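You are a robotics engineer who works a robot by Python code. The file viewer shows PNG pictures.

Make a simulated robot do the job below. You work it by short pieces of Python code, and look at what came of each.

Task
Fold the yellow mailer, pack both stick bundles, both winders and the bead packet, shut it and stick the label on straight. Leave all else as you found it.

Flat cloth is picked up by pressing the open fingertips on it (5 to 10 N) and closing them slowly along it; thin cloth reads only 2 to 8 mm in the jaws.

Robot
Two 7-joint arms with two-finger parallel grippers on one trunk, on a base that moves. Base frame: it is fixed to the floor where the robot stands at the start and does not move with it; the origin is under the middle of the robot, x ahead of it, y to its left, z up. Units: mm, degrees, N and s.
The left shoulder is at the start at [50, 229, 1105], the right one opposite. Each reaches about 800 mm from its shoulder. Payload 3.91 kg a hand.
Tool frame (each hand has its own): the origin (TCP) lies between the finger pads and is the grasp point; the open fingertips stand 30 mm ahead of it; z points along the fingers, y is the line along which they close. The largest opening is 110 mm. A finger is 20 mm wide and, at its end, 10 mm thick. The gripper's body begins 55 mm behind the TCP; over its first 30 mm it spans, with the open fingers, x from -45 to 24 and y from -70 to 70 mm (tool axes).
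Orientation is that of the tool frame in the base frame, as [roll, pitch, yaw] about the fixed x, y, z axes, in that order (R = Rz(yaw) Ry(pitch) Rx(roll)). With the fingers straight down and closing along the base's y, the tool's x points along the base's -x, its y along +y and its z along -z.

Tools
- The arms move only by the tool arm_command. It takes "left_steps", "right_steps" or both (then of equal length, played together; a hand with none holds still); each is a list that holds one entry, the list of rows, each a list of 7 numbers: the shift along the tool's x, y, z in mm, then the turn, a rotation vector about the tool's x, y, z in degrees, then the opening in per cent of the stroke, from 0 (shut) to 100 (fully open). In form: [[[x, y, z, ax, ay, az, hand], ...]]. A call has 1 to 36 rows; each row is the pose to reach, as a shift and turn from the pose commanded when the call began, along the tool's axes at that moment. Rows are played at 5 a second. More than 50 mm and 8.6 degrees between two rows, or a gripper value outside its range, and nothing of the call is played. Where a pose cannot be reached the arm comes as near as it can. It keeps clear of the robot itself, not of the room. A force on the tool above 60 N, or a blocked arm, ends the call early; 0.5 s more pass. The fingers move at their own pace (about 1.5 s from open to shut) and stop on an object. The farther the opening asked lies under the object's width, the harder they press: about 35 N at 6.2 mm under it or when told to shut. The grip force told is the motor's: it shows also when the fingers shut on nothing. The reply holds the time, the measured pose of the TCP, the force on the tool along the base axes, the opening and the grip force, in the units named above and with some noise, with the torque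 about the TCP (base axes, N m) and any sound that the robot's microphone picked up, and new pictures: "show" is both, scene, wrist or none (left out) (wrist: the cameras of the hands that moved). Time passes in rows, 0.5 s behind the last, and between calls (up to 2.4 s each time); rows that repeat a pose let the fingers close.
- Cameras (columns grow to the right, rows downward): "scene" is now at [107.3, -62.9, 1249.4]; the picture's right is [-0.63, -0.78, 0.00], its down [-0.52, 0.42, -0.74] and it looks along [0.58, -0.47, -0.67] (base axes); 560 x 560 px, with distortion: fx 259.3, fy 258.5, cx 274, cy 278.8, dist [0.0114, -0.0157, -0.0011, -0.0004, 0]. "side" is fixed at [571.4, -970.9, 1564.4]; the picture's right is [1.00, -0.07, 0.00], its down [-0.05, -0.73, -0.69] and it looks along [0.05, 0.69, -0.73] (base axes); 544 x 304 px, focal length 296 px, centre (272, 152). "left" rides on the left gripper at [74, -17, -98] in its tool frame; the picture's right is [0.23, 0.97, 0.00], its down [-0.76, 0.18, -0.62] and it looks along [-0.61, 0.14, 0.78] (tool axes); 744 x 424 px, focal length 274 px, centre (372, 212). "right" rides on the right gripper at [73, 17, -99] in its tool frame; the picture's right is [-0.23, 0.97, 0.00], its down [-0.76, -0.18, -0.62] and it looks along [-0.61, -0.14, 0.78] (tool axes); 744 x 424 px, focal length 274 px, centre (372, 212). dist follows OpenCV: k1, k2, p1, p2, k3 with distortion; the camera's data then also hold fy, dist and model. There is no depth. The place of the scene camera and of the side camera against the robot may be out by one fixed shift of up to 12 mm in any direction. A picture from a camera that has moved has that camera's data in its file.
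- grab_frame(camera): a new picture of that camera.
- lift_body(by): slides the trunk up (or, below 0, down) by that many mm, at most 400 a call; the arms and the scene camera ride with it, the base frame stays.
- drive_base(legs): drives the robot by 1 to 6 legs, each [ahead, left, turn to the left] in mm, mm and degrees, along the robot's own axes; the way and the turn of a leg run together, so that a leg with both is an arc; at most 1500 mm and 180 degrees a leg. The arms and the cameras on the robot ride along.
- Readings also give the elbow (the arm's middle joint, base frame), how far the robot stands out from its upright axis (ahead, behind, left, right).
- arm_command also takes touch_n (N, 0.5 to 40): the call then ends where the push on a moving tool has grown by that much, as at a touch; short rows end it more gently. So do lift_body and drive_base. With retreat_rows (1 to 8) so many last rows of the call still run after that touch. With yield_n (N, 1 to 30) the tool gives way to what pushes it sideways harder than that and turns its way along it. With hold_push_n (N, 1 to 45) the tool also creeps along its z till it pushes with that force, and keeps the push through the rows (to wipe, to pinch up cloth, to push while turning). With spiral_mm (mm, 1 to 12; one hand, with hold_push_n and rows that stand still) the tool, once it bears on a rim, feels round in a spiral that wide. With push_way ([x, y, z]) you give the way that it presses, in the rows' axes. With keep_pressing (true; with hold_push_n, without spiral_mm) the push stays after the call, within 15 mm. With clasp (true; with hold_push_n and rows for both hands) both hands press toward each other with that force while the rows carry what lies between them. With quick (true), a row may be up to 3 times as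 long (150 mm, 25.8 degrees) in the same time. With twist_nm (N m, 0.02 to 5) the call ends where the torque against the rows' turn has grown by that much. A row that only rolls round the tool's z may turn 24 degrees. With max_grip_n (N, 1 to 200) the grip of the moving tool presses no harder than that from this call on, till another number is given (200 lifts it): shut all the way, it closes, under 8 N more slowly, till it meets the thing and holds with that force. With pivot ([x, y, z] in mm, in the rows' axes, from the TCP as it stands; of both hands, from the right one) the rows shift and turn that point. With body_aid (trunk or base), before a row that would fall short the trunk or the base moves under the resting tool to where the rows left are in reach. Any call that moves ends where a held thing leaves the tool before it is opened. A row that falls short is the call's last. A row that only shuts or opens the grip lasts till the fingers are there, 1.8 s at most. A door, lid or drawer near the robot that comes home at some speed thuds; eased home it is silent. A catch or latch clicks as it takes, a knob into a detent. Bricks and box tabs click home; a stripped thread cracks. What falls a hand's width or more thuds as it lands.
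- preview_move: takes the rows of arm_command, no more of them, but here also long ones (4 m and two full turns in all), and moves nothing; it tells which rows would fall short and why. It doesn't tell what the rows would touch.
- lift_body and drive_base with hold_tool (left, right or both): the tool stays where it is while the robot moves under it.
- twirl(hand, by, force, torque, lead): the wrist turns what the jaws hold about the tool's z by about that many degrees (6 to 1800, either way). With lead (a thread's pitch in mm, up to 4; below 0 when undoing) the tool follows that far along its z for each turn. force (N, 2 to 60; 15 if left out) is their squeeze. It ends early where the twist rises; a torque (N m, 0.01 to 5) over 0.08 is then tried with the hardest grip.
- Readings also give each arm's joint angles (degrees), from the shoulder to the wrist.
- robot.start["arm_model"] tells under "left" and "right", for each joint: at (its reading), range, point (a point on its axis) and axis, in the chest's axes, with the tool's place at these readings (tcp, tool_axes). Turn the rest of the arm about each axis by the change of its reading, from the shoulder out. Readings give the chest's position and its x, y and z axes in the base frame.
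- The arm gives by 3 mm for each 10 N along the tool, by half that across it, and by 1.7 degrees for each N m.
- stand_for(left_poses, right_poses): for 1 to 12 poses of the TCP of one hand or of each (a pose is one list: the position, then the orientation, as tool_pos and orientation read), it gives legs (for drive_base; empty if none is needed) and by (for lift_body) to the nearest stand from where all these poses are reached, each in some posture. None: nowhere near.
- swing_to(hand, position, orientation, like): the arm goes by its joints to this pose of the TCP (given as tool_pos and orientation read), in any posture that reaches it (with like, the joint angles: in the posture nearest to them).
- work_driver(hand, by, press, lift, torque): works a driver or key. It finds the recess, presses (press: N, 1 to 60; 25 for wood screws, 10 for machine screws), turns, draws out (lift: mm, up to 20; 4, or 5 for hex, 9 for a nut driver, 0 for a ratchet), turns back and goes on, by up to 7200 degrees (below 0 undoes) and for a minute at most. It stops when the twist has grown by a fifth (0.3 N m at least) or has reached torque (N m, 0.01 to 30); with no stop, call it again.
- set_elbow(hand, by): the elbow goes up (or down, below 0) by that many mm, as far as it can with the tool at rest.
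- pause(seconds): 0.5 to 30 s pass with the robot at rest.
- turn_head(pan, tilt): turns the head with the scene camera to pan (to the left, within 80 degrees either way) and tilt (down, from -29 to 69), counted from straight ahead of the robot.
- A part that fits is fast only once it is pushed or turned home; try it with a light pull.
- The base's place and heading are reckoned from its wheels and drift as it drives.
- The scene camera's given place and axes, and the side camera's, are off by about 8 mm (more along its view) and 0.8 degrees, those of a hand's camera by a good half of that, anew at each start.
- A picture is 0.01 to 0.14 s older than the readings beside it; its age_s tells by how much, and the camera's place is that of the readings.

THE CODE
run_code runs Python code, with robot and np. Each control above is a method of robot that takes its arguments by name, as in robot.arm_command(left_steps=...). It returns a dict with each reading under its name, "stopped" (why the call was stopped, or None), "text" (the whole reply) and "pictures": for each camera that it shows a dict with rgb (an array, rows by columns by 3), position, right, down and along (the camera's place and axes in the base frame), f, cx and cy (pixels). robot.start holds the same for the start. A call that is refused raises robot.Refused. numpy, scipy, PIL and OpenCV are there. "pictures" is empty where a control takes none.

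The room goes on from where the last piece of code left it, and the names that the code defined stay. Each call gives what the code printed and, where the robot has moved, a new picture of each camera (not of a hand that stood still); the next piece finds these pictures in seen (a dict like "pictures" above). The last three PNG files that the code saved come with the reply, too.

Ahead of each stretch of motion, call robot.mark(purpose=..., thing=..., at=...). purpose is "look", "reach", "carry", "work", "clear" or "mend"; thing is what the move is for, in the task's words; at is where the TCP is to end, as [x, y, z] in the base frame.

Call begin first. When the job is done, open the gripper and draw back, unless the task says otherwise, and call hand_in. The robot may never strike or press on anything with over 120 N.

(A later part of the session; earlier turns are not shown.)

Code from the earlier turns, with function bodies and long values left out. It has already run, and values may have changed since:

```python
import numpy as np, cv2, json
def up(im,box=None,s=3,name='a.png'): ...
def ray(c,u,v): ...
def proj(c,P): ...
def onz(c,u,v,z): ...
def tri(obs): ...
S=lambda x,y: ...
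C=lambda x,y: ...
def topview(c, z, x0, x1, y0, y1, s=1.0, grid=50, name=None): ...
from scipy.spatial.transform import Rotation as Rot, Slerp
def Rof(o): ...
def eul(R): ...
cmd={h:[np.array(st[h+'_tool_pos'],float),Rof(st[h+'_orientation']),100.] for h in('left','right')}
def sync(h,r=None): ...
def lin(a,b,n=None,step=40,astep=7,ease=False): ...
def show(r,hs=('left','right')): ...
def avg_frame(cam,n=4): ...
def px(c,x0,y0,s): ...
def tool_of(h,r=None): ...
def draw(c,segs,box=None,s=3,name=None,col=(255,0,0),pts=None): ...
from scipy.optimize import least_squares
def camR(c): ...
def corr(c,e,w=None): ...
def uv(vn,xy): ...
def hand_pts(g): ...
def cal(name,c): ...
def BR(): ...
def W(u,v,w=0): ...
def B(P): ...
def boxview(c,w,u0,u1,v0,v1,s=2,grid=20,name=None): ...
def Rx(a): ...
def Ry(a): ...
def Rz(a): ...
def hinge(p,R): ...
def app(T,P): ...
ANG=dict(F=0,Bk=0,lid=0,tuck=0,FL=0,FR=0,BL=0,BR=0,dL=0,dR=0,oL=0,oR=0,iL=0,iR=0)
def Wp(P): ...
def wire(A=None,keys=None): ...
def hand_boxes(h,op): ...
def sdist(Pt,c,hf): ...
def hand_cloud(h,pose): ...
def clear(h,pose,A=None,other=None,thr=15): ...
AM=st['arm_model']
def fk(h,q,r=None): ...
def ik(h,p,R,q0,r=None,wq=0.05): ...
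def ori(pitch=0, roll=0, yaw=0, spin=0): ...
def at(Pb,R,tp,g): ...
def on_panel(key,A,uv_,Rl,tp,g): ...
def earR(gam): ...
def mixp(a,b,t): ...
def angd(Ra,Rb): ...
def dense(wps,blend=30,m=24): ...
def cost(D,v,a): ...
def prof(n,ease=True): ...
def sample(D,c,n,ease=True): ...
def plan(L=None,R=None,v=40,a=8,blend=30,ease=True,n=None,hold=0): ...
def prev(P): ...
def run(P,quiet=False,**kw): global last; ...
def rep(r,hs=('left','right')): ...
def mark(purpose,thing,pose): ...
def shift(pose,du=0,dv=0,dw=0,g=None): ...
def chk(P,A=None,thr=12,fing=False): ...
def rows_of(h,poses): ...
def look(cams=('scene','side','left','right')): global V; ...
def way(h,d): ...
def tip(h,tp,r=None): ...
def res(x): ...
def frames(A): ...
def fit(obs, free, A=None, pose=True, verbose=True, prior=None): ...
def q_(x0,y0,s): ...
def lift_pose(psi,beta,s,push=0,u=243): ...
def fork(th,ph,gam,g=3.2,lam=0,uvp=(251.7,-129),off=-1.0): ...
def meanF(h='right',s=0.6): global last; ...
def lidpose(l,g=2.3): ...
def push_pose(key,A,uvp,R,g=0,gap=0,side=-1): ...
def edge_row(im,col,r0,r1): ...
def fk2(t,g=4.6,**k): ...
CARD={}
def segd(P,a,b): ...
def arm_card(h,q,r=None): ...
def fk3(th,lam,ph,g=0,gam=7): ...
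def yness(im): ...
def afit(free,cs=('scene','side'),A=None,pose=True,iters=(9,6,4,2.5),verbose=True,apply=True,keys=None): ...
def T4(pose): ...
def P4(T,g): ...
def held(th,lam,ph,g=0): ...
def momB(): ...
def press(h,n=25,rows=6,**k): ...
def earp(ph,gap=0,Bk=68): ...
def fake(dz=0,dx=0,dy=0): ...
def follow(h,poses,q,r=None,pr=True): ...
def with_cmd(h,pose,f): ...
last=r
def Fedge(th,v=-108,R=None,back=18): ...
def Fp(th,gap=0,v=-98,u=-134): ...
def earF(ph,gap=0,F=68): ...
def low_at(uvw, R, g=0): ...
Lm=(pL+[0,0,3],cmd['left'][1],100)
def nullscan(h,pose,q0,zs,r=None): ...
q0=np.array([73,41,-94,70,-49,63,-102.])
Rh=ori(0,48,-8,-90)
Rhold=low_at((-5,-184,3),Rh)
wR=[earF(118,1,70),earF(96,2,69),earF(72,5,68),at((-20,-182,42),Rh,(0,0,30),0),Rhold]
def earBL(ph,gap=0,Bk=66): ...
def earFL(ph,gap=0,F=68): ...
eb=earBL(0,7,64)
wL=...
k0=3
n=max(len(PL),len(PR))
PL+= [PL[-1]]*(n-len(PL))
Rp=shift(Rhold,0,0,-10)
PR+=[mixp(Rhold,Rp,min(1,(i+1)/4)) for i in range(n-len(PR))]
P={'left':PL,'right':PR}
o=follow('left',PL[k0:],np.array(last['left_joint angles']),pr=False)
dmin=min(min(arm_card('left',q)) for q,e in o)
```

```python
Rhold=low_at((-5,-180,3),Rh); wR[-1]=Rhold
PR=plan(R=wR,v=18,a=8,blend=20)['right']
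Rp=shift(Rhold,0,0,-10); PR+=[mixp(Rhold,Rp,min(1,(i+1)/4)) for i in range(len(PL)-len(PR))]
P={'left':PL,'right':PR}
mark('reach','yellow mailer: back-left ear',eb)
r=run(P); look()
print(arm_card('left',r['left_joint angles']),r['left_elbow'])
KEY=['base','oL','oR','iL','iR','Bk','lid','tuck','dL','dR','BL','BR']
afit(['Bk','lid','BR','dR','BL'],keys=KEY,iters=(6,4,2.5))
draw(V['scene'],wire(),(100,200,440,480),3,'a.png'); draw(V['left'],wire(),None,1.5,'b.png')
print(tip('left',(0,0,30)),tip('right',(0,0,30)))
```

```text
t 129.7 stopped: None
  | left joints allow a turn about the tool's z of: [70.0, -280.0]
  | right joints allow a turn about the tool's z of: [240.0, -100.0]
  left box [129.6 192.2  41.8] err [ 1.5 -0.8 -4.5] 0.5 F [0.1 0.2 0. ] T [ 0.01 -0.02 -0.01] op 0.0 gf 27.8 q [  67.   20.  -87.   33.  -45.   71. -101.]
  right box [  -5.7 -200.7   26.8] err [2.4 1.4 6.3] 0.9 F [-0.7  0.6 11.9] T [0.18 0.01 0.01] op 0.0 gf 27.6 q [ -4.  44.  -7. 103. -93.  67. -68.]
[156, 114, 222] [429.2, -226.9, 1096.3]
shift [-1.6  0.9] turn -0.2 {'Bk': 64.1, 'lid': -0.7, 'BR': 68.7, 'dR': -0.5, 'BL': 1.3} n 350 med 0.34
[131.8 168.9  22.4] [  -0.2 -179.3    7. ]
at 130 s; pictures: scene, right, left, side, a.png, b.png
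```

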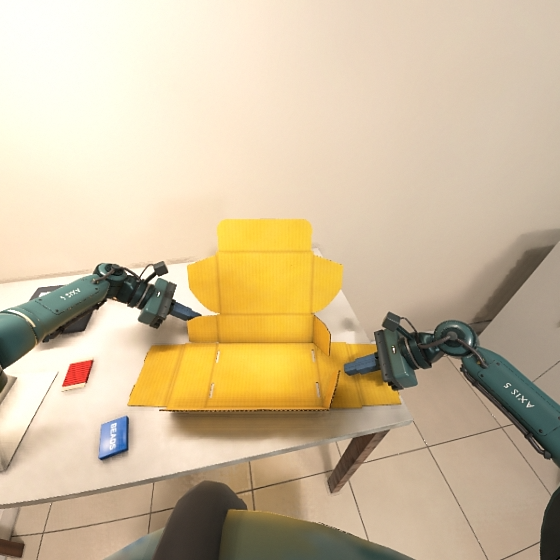

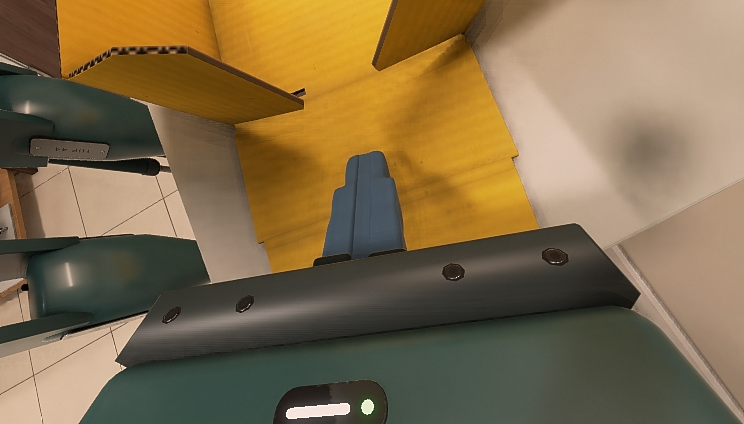

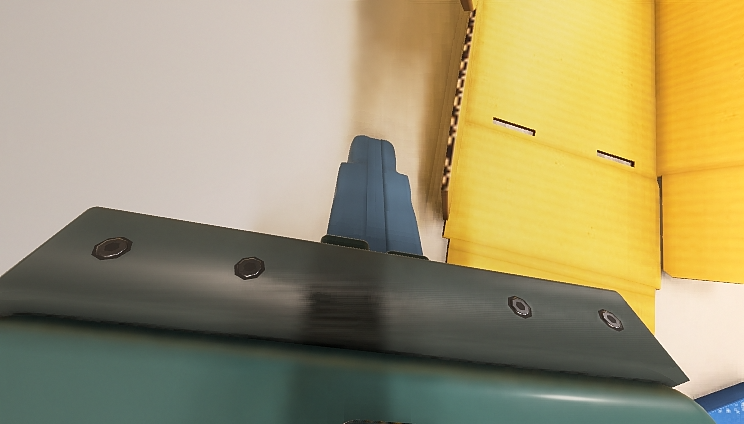

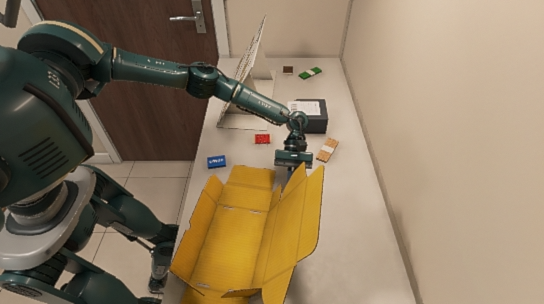

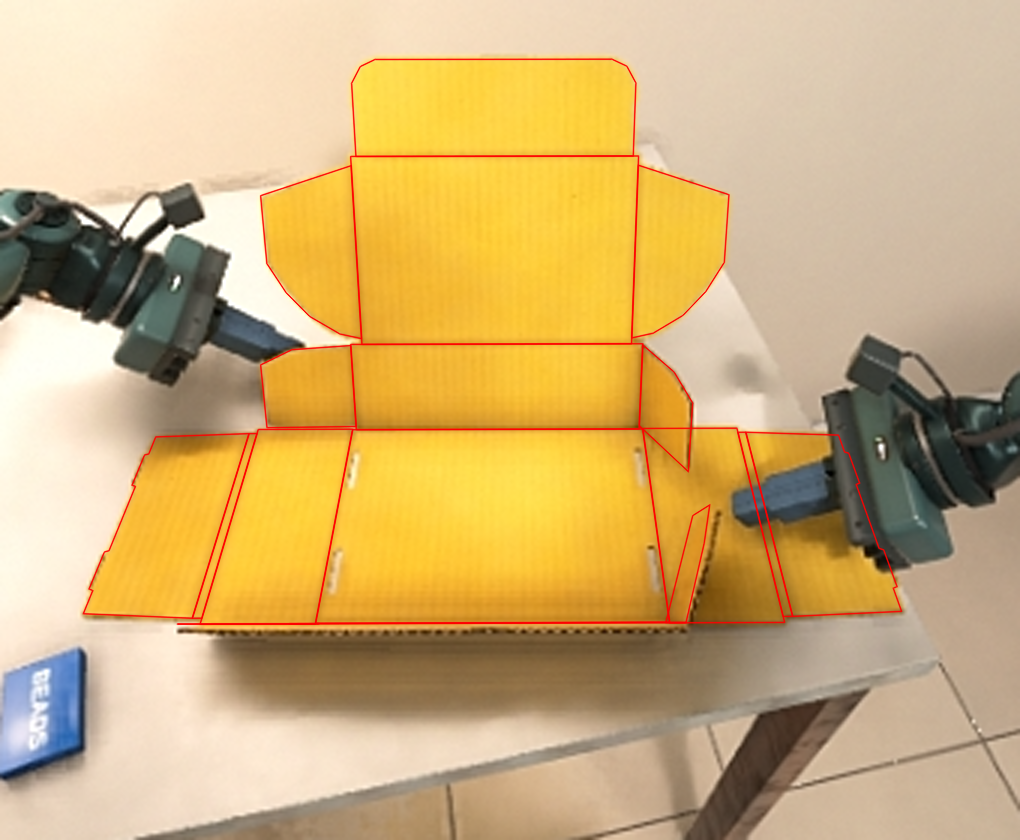

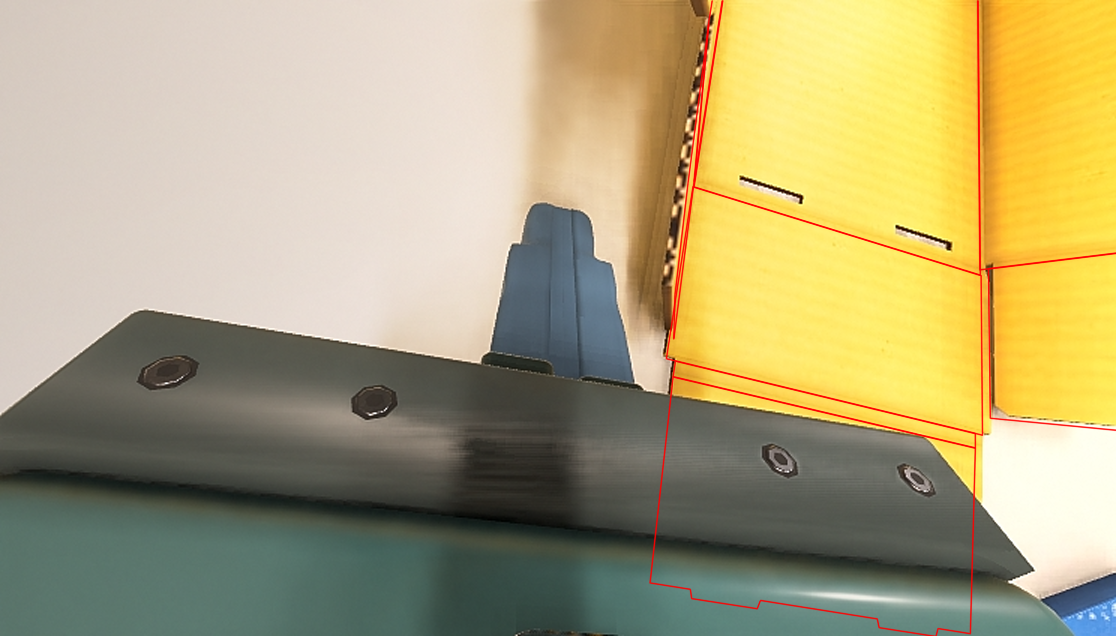

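```python
ANG.update(F=64,FR=63,BL=0)
phs=[3,20,40,60,80,100,120,138]
wp=[shift(earBL(p_,0,64+p_/30),0,0,3) for p_ in phs]
PL=plan(L=wp,v=15,a=4,blend=6)['left']
Rp2=shift(tuple(cmd['right']),0,0,-8)
PR=[mixp(tuple(cmd['right']),Rp2,min(1,(i+1)/2)) for i in range(len(PL))]
P={'left':PL,'right':PR}; t=prev(P)
o=follow('left',PL,np.array(last['left_joint angles']),pr=False); dmin=min(min(arm_card('left',q)) for q,e in o); print('card',dmin)
if 'every row' in t and dmin>75:
    mark('work','yellow mailer: back-left ear',wp[-1])
    r=run(P); look()
    print(arm_card('left',r['left_joint angles']),r['left_elbow'])
    ANG.update(BL=134,Bk=68)
    afit(['Bk','lid'],keys=['base','oL','oR','iL','iR','lid','tuck','dL','dR'],iters=(6,4,2.5))
    draw(V['scene'],wire(),(100,200,440,480),3,'a.png'); draw(V['left'],wire(),None,1.5,'b.png')
    print(tip('left',(0,0,30)),tip('right',(0,0,30)))
```

```text
13 rows: every row is in reach
card 82
t 132.6 stopped: None
  | left joints allow a turn about the tool's z of: [120.0, -290.0]
  | right joints allow a turn about the tool's z of: [240.0, -100.0]
  left box [ 45.2 104.2  76.2] err [ 0.1 -1.5  0.5] 0.5 F [-1.   1.4  0. ] T [-0.01  0.02  0.05] op 0.0 gf 27.5 q [  74.   37. -101.   87.  -58.   35.  -60.]
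  right box [  -0.6 -199.6   28. ] err [ 5.2  3.3 15.5] 1.9 F [ 0.4 -0.6 25.1] T [ 0.35 -0.05  0.01] op 0.0 gf 27.0 q [ -4.  44.  -7. 103. -92.  67. -69.]
[168, 125, 227] [409.3, -137.7, 1131.9]
shift [-0.9 -0.3] turn 0.12 {'Bk': 70.7, 'lid': -0.2} n 301 med 0.29
[51.5 82.8 56.1] [   3.4 -176.7    8.6]
at 133 s; pictures: scene, left, side, a.png, b.png
```

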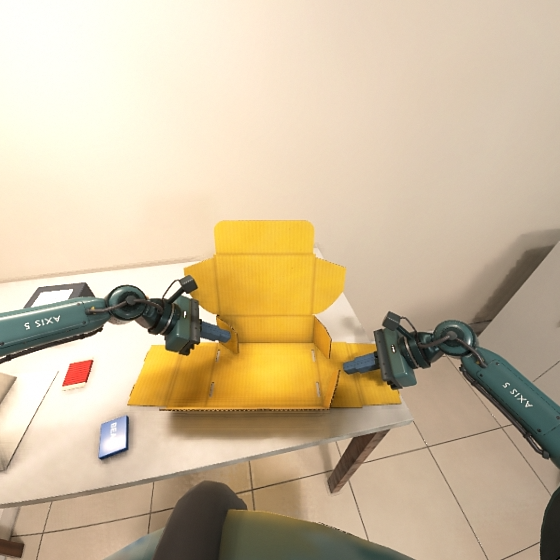

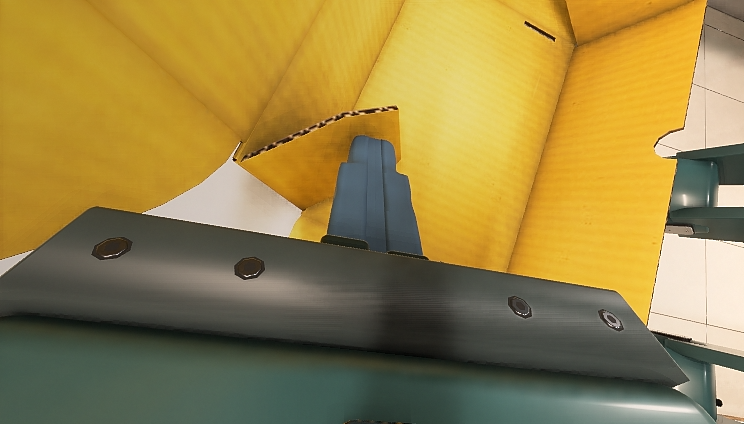

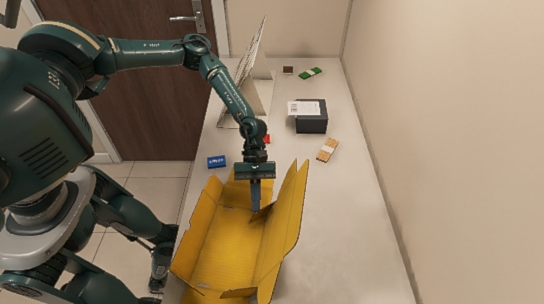

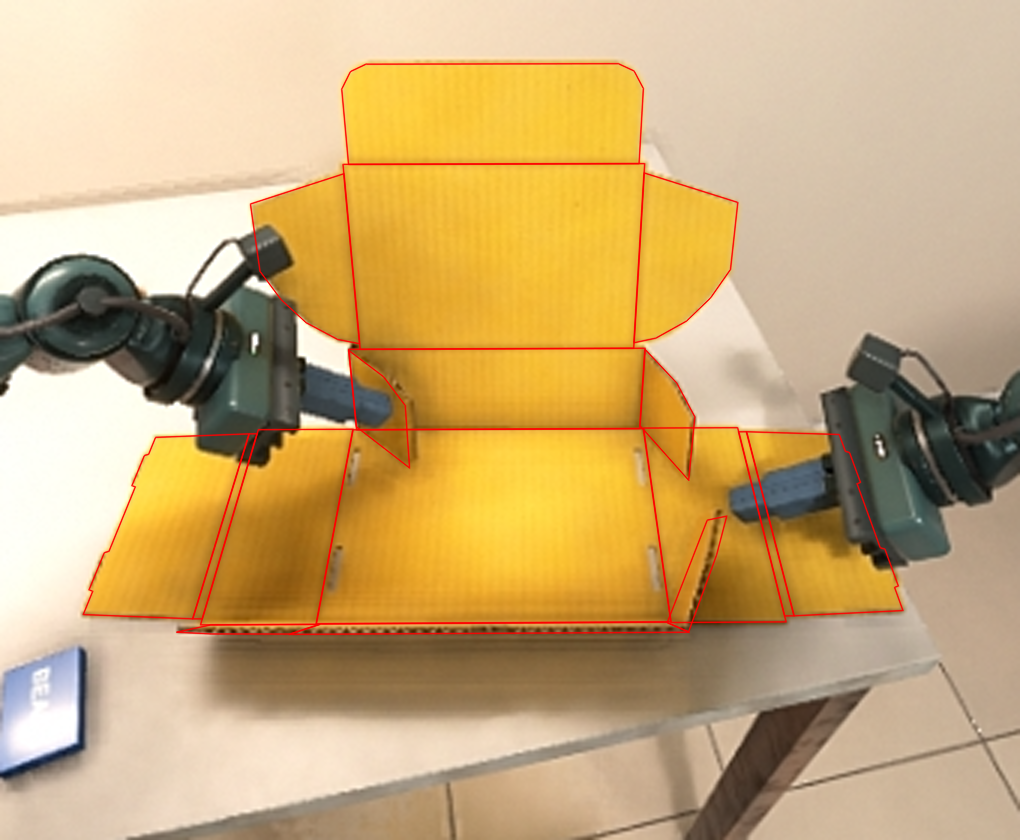

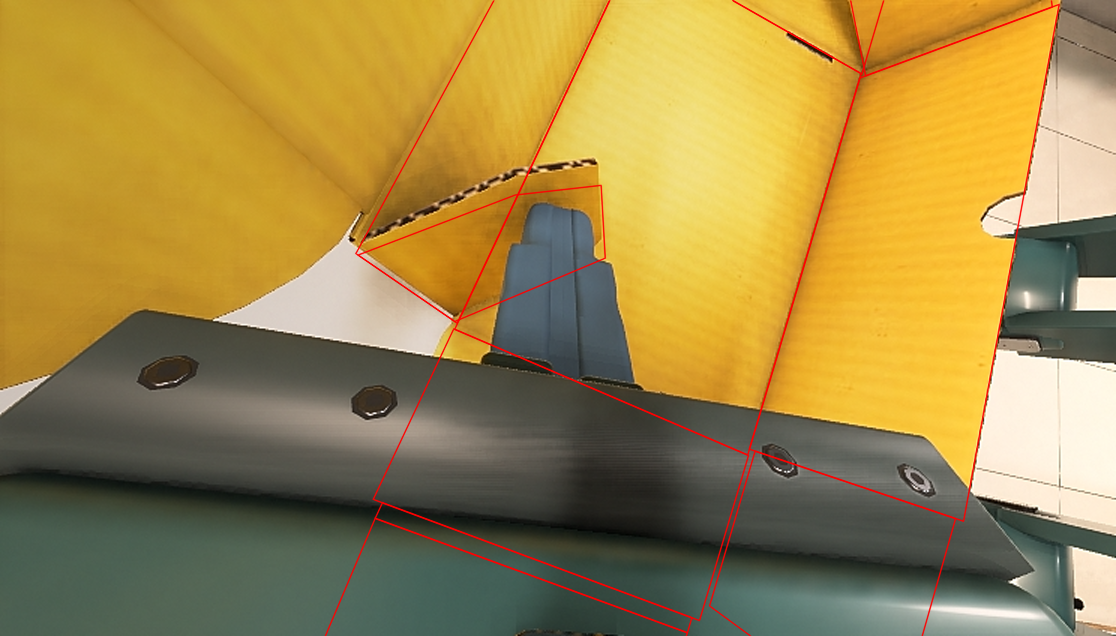

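```python
def earBL2(ph,gap=0,Bk=69): return push_pose('BL',dict(BL=ph,Bk=Bk),(np.interp(ph,[135,160],[116,113]),167),ori(0,-48,np.interp(ph,[135,160],[14,24]),90),gap=gap)
wp=[shift(earBL2(p_),0,0,1) for p_ in (147,157)]
for ph,p in zip((147,157),wp): print(B(p[0]+p[1]@[0,0,30]).round(),clear('left',p,dict(BL=ph,Bk=68),None,15))
P=plan(L=wp,v=6,a=3,blend=4); t=prev(P)
if 'every row' in t:
    mark('work','yellow mailer: back-left ear',wp[-1])
    r=run(P,touch_n=3); look()
    ANG.update(BL=155,Bk=68)
    afit(['Bk','lid'],keys=['base','oL','oR','iL','iR','lid','tuck','dL','dR'],iters=(8,6,4,2.5))
    draw(V['scene'],wire(),(100,200,440,480),3,'a.png'); draw(V['left'],wire(),None,1.5,'b.png')
    print(tip('left',(0,0,30)),tip('right',(0,0,30)))
```

```text
[55. 78. 50.] ['f-1/BL 5']
[61. 72. 47.] ['f-1/BL 5']
5 rows: every row is in reach
t 134.6 stopped: None
  | left joints allow a turn about the tool's z of: [130.0, -300.0]
  left box [53.8 89.1 66.2] err [ 1.6 -3.1 -0.4] 0.5 F [0.  1.1 0.4] T [-0.01 -0.   -0.01] op 0.0 gf 27.6 q [  77.   35. -108.   90.  -66.   22.  -45.]
  right box [  -0.1 -199.3   28. ] err [ 5.2  3.3 15.5] 1.9 F [-0.1 -0.2 24.1] T [ 0.43 -0.04  0.04] op 0.0 gf 27.2 
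shift [ 0.2 -0.2] turn 0.05 {'Bk': 64.4, 'lid': -0.4} n 311 med 0.32
[62.1 68.6 46.2] [   3.  -176.5    8.6]
at 135 s; pictures: scene, left, side, a.png, b.png
```

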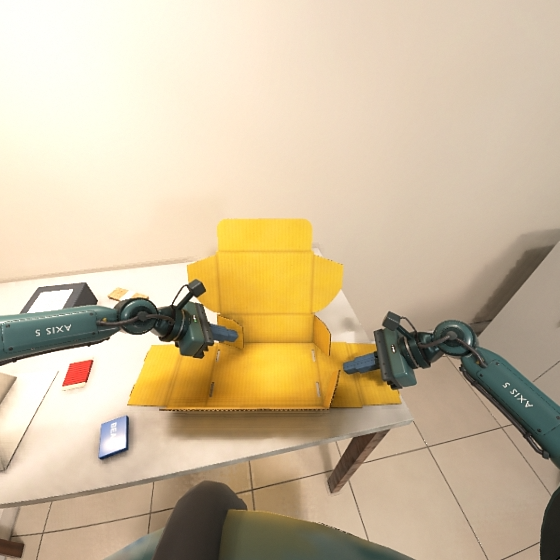

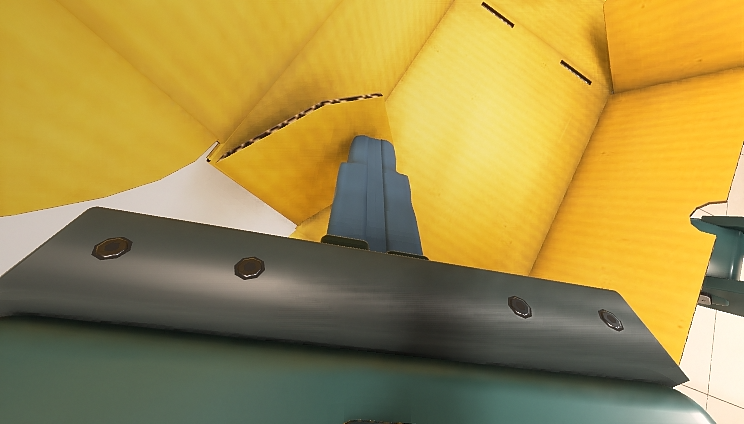

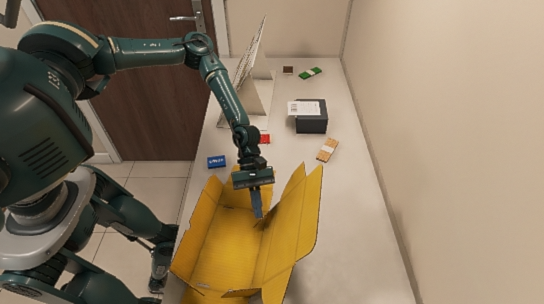

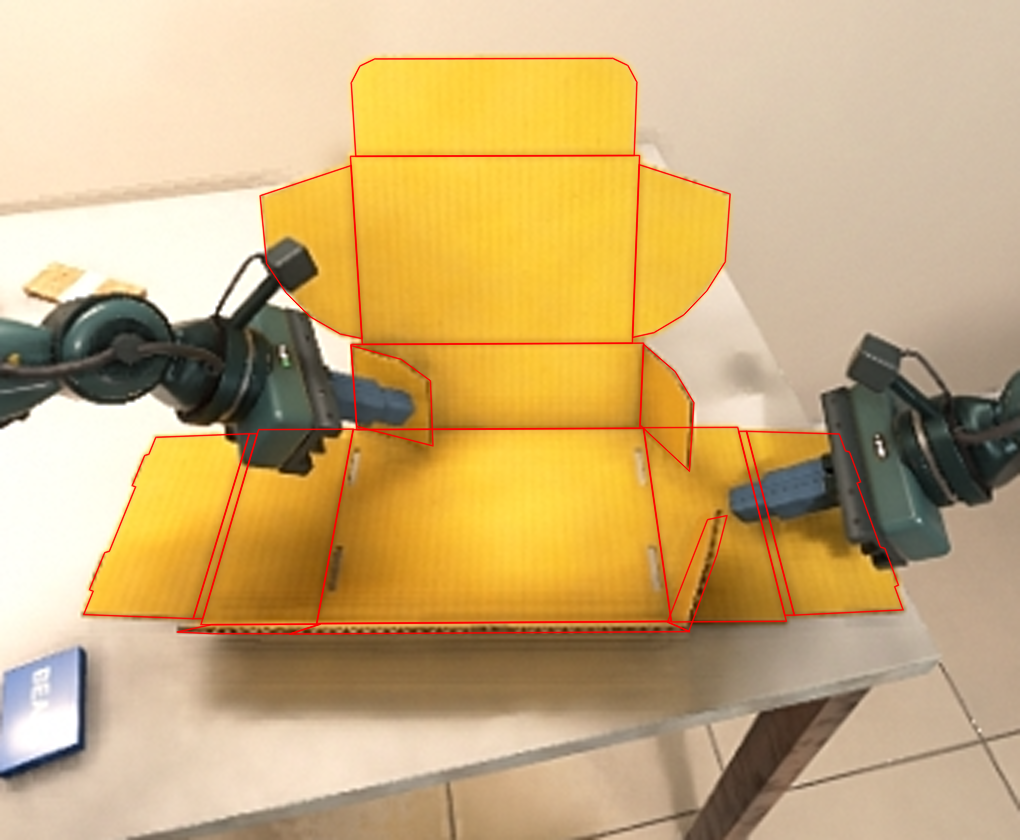

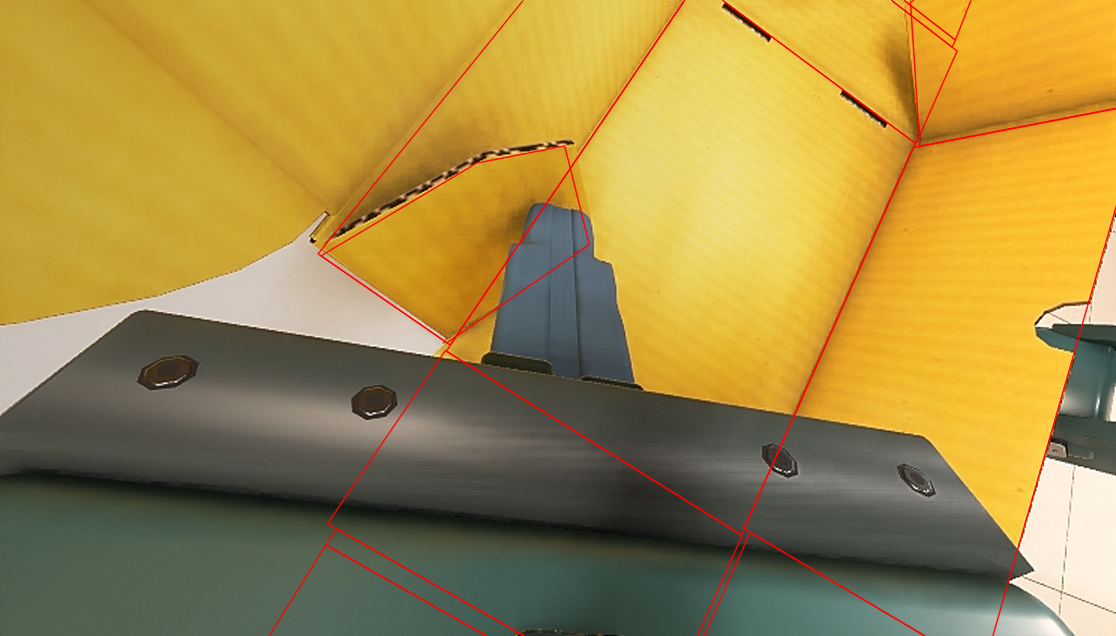

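```python
ANG.update(Bk=64,BL=92,FL=0,F=64)
top=shift(earBL2(165,0,68),0,0,0)
ef=earFL(0,7,64); print(B(ef[0]+ef[1]@[0,0,30]))
wp=[earBL2(145,1,68),earBL(120,2,67),earBL(100,4,66),earBL(85,9,65),at((-45,195,58),ori(0,-48,16,90),(0,0,30),0),at((-118,214,46),ori(0,-50,20,90),(0,0,30),0),ef]
PL=[top,top]+with_cmd('left',top,lambda:plan(L=wp,v=22,a=5,blend=22)['left'])
P={'left':PL}; t=prev(P)
for i,p in enumerate(PL[7:]):
    c=clear('left',p,{},None,14)
    if c: print(i+7,c)
o=follow('left',PL,np.array(last['left_joint angles']),pr=False); dmin=min(min(arm_card('left',q)) for q,e in o); print('card',dmin)
print([B(p[0]+p[1]@[0,0,30]).round().tolist() for p in PL])
```

```text
[-121.7   167.     24.13]
19 rows: every row is in reach
card 97
[[67.0, 68.0, 43.0], [67.0, 68.0, 43.0], [63.0, 71.0, 45.0], [55.0, 80.0, 50.0], [47.0, 97.0, 56.0], [45.0, 118.0, 59.0], [45.0, 138.0, 59.0], [30.0, 152.0, 59.0], [12.0, 162.0, 58.0], [-5.0, 172.0, 58.0], [-23.0, 182.0, 58.0], [-41.0, 192.0, 58.0], [-60.0, 199.0, 55.0], [-80.0, 204.0, 52.0], [-99.0, 209.0, 49.0], [-117.0, 204.0, 42.0], [-120.0, 186.0, 33.0], [-121.0, 173.0, 27.0], [-122.0, 167.0, 24.0]]
at 135 s; pictures: scene, side
```

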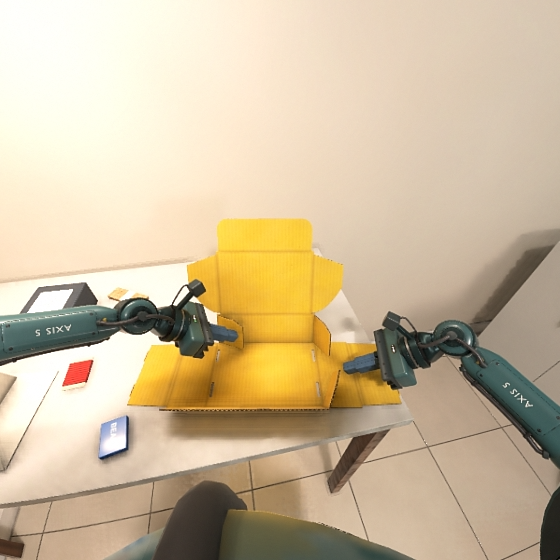

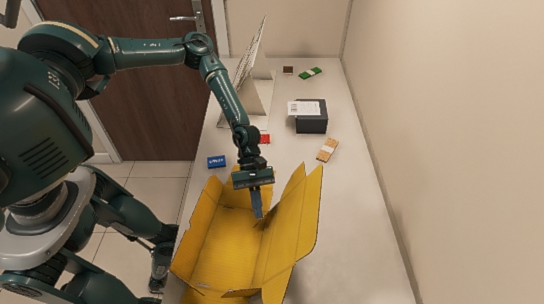

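```python
mark('reach','yellow mailer: front-left ear',ef)
r=run(P); look()
print(arm_card('left',r['left_joint angles']),r['left_elbow'])
afit(['Bk','lid'],keys=['base','oL','oR','iL','iR','lid','tuck','dL','dR'],iters=(8,6,4,2.5))
draw(V['scene'],wire(),(100,200,440,480),3,'a.png'); draw(V['left'],wire(),None,1.5,'b.png')
print(tip('left',(0,0,30)),tip('right',(0,0,30)))
```

```text
t 138.9 stopped: None
  | left joints allow a turn about the tool's z of: [110.0, -310.0]
  left box [-129.   186.6   44.7] err [ 0.6 -2.   1.3] 0.5 F [ 0.5 -0.3 -0.2] T [ 0.01 -0.01 -0.03] op 0.0 gf 27.7 q [  65.   69. -109.  120.  -71.   18.  -61.]
  right box [  -0.5 -199.3   28. ] err [ 5.1  3.1 15.5] 1.9 F [ 0.4 -0.1 25.3] T [ 0.37 -0.08 -0.01] op 0.0 gf 27.7 
[298, 149, 151] [280.3, -13.5, 1152.1]
shift [ 0.5 -0.1] turn 0.0 {'Bk': 59.4, 'lid': -0.7} n 336 med 0.24
[-121.8  165.1   25.3] [   2.5 -176.6    8.6]
at 139 s; pictures: scene, left, side, a.png, b.png
```

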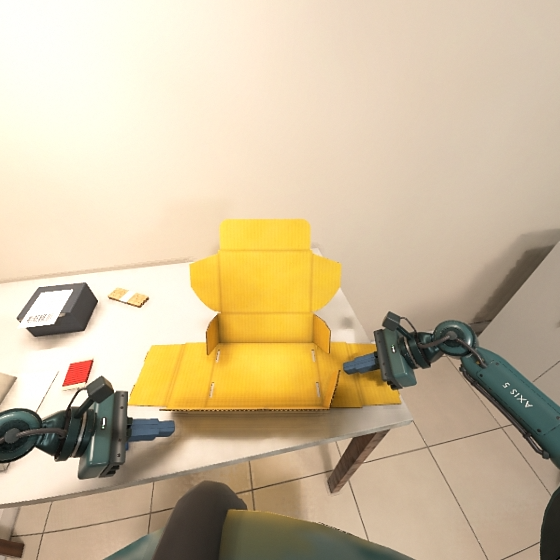

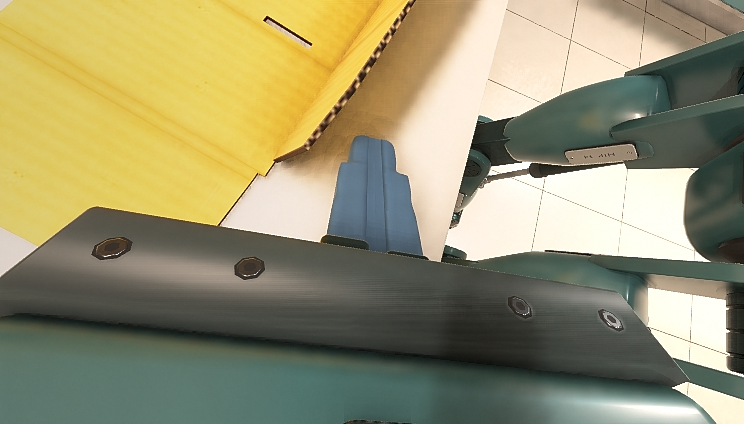

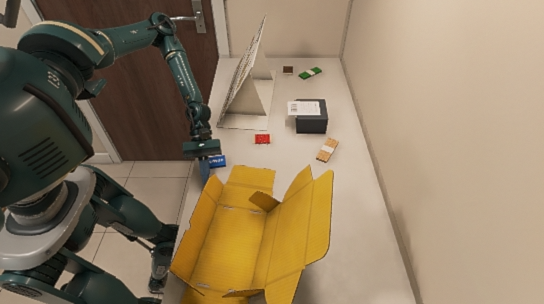

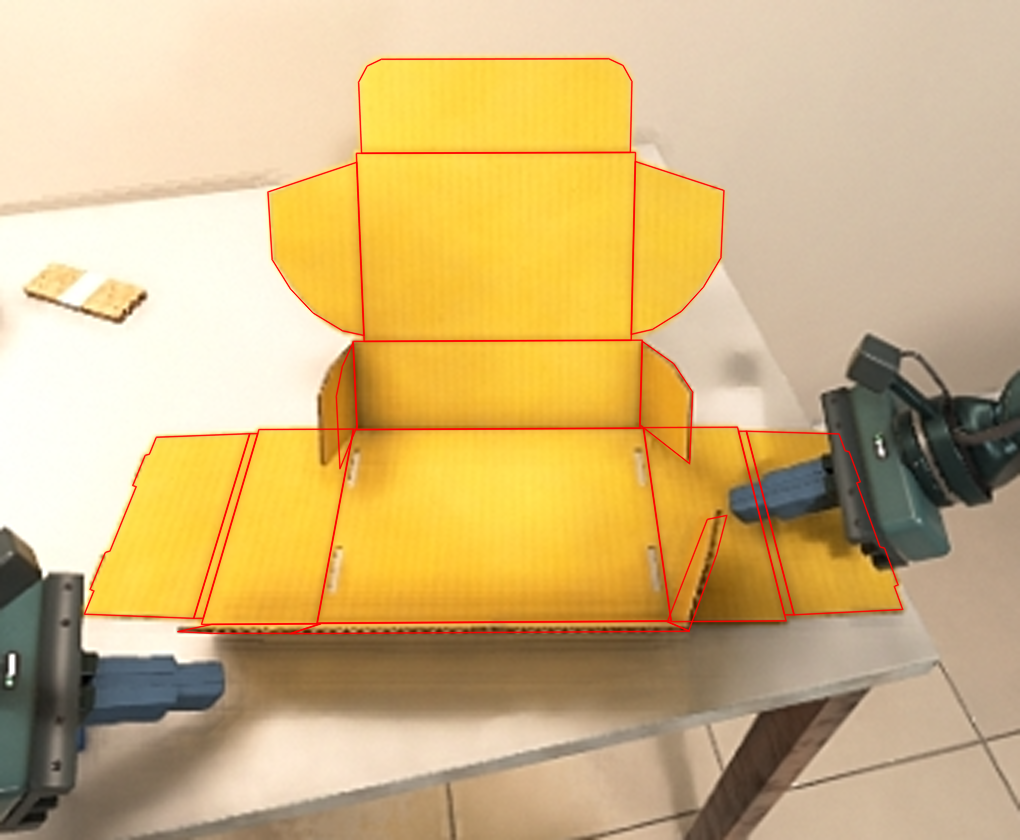

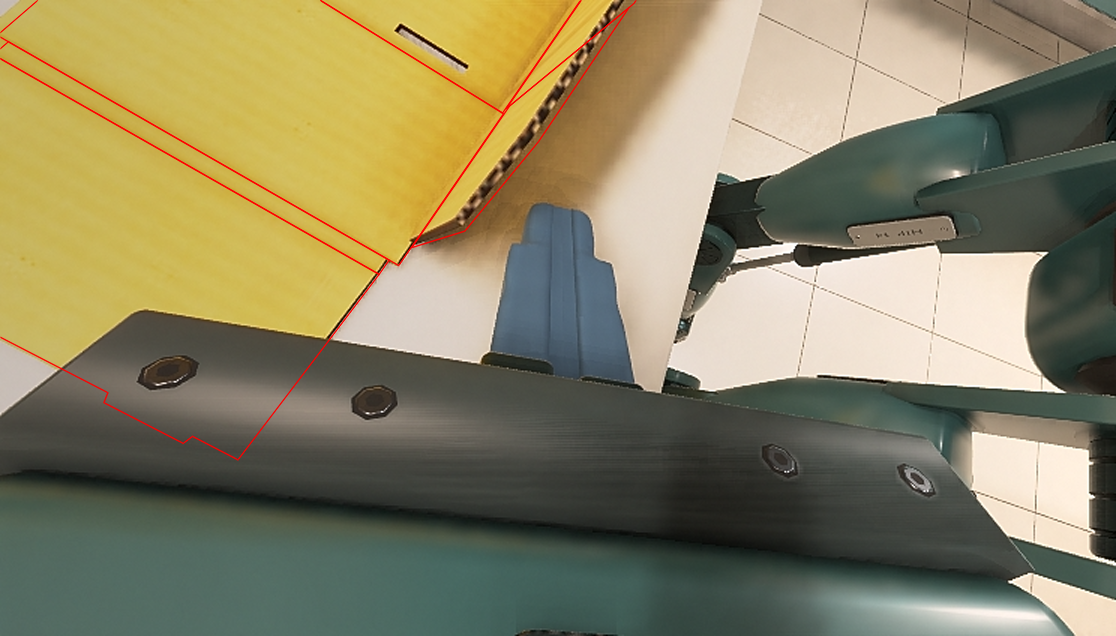

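```python
ANG.update(BL=79)
def earFL(ph,gap=0,F=66): return push_pose('FL',dict(FL=ph,F=F),(np.interp(ph,[0,60,135,160],[-118,-117,-114,-109]),167),ori(0,-50,np.interp(ph,[0,100,160],[20,6,-14]),90),gap=gap)
phs=[3,20,40,60,80,100,120,140,152,164]
wp=[earFL(p_,0,64+min(p_,120)/24) for p_ in phs]
for ph,p in zip(phs,wp): print(ph,B(p[0]+p[1]@[0,0,30]).round(),clear('left',p,dict(FL=ph,F=67),None,14))
P=plan(L=wp,v=15,a=4,blend=6); t=prev(P)
o=follow('left',P['left'],np.array(last['left_joint angles']),pr=False); dmin=min(min(arm_card('left',q)) for q,e in o); print('card',dmin)
if 'every row' in t and dmin>75:
    mark('work','yellow mailer: front-left ear',wp[-1])
    r=run(P); look()
    print(arm_card('left',r['left_joint angles']),r['left_elbow'])
    ANG.update(FL=160,F=66)
    afit(['Bk','lid'],keys=['base','oL','oR','iL','iR','lid','tuck','dL','dR'],iters=(6,4,2.5))
    draw(V['scene'],wire(),(100,200,440,480),3,'a.png'); draw(V['left'],wire(),None,1.5,'b.png')
    print(tip('left',(0,0,30)),tip('right',(0,0,30)))
```

```text
3 [-112.  168.   29.] []
20 [-92. 170.  38.] ['f-1/FL 5']
40 [-74. 165.  46.] ['f-1/FL 4']
60 [-57. 153.  52.] ['f-1/FL 4']
80 [-46. 134.  56.] ['f-1/FL 3', 'f+1/FL 3']
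100 [-42. 117.  56.] ['f+1/FL 3']
120 [-43.  99.  54.] ['f+1/FL 5']
140 [-50.  83.  49.] ['f+1/FL 5']
152 [-56.  75.  44.] ['f+1/FL 5']
164 [-64.  68.  39.] ['body/BL 11', 'f+1/FL 5']
15 rows: every row is in reach
card 119
t 142.1 stopped: None
  | left joints allow a turn about the tool's z of: [90.0, -300.0]
  left box [-58.6  88.1  57.5] err [ 0.3 -2.3 -1.2] 0.4 F [-0.5  0.7  1.6] T [0.01 0.01 0.03] op 0.0 gf 27.1 q [ 67.  40. -98.  94. -56.  50. -83.]
  right box [  -1.1 -199.1   28. ] err [ 5.1  3.2 15.5] 1.9 F [-0.8  0.4 24.7] T [ 0.4  -0.06  0.  ] op 0.0 gf 26.9 
[172, 132, 231] [389.1, -124.3, 1111.0]
shift [-0.5 -0.1] turn 0.03 {'Bk': 59.0, 'lid': -0.3} n 307 med 0.3
[-63.8  65.9  38.3] [   2.8 -176.4    8.6]
at 142 s; pictures: scene, left, side, a.png, b.png
```

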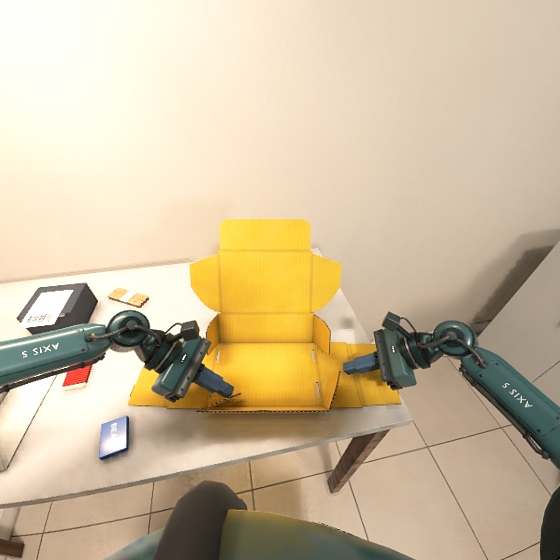

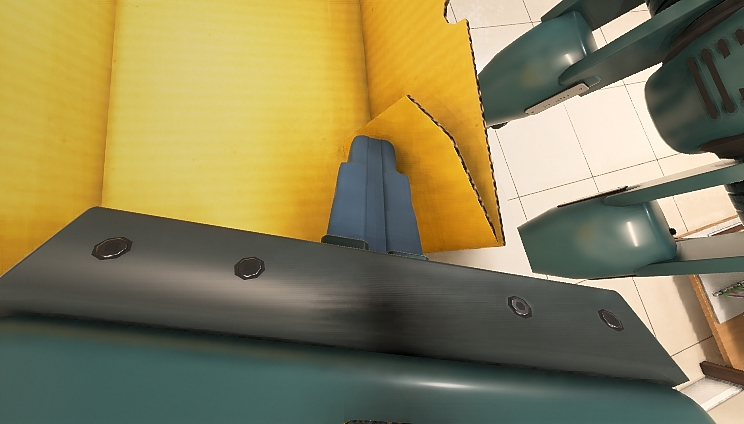

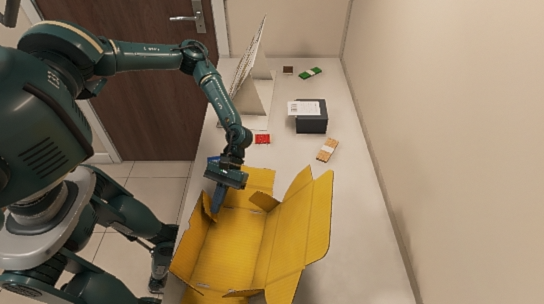

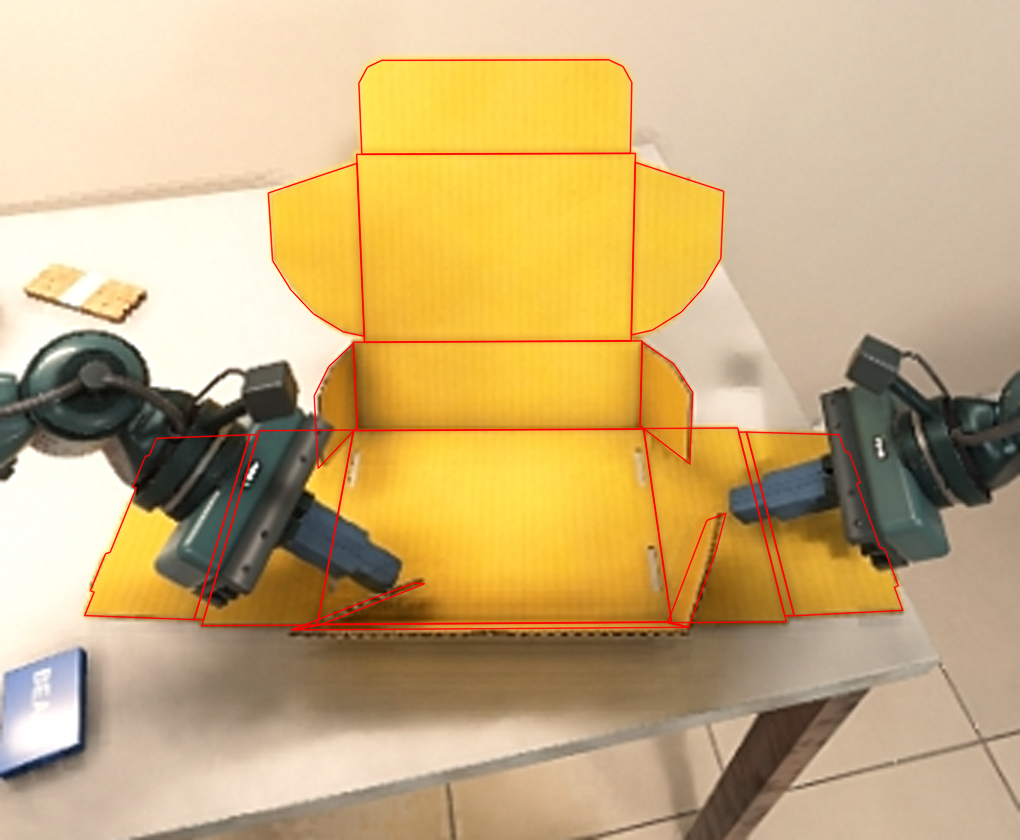

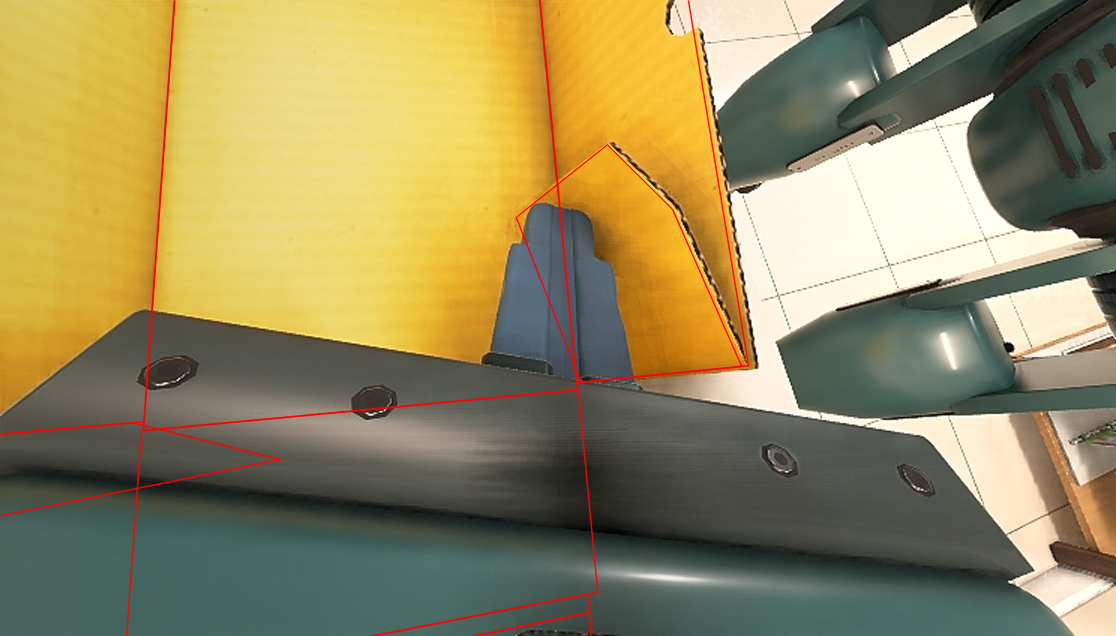

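```python
ANG.update(F=63,FL=79,Bk=59,BL=79)
Rp_=ori(0,-72,0,90); TPp=(-10,0,12)
hov=at((2,127,98),Rp_,TPp,104/1.09)
wp=[earFL(142,1,68),earFL(120,2,67),earFL(100,4,66),earFL(84,9,65),at((-22,156,84),ori(0,-60,4,90),(0,0,30),30),at((0,128,118),ori(0,-70,0,90),(0,0,30),85),hov]
P=plan(L=wp,v=20,a=5,blend=18); t=prev(P)
for i,p in enumerate(P['left']):
    c=clear('left',p,dict(FL=max(79,160-17*i)),None,14)
    print(i,B(p[0]+p[1]@[0,0,30]).round(),round(p[2]),c)
o=follow('left',P['left'],np.array(last['left_joint angles']),pr=False); dmin=min(min(arm_card('left',q)) for q,e in o); print('card',dmin,[min(arm_card('left',q)) for q,e in o])
```

```text
14 rows: every row is in reach
0 [-60.  73.  43.] 0 []
1 [-52.  82.  48.] 0 []
2 [-46.  94.  53.] 0 []
3 [-44. 107.  56.] 0 ['f+1/FL 4']
4 [-44. 124.  57.] 0 ['f+1/FL 4']
5 [-43. 142.  62.] 5 []
6 [-32. 150.  74.] 19 []
7 [-22. 152.  85.] 32 []
8 [-16. 148.  94.] 46 []
9 [-10. 141. 102.] 60 []
10 [ -5. 134. 110.] 73 []
11 [  0. 123. 113.] 87 []
12 [  2. 111. 105.] 93 []
13 [  2. 107. 102.] 95 []
card 81 [130, 128, 126, 125, 123, 113, 96, 85, 81, 81, 81, 84, 88, 90]
at 142 s; pictures: scene, side
```

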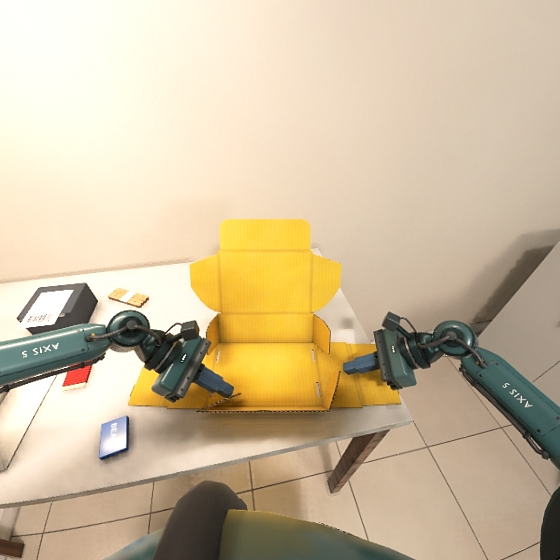

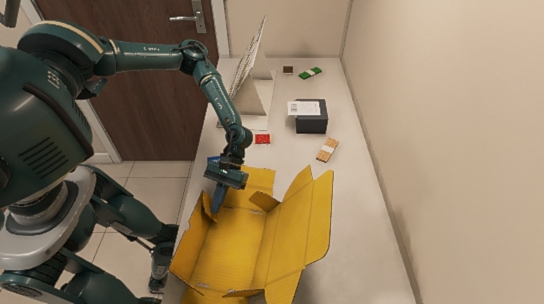

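```python
mark('reach','yellow mailer: left ears',hov)
r=run(P); look()
print(arm_card('left',r['left_joint angles']),r['left_elbow'])
afit(['Bk','lid'],keys=['base','oL','oR','iL','iR','lid','tuck','dL','dR'],iters=(6,4,2.5))
draw(V['scene'],wire(),(100,200,440,480),3,'a.png'); draw(V['left'],wire(),None,1.5,'b.png')
print(tip('left',TPp),tip('right',(0,0,30)))
```

```text
t 145.3 stopped: None
  | left joints allow a turn about the tool's z of: [90.0, -310.0]
  left box [  2.5 133.4 109.4] err [ 0.5 -1.9 -1.8] 0.4 F [-0.1 -0.   0.3] T [ 0.01  0.02 -0.03] op 105.1 gf 0.1 q [ 58.  44. -82.  84. -32.  55. -98.]
  right box [  -0.7 -199.    28. ] err [ 5.1  3.2 15.5] 1.9 F [-0.  -0.2 24.8] T [ 0.38 -0.06 -0.04] op 0.0 gf 27.5 
[187, 91, 162] [361.0, -96.8, 1086.7]
shift [0.1 0. ] turn -0.01 {'Bk': 59.1, 'lid': -0.3} n 315 med 0.31
[  2.3 125.1  96.2] [   2.7 -176.4    8.6]
at 145 s; pictures: scene, left, side, a.png, b.png
```

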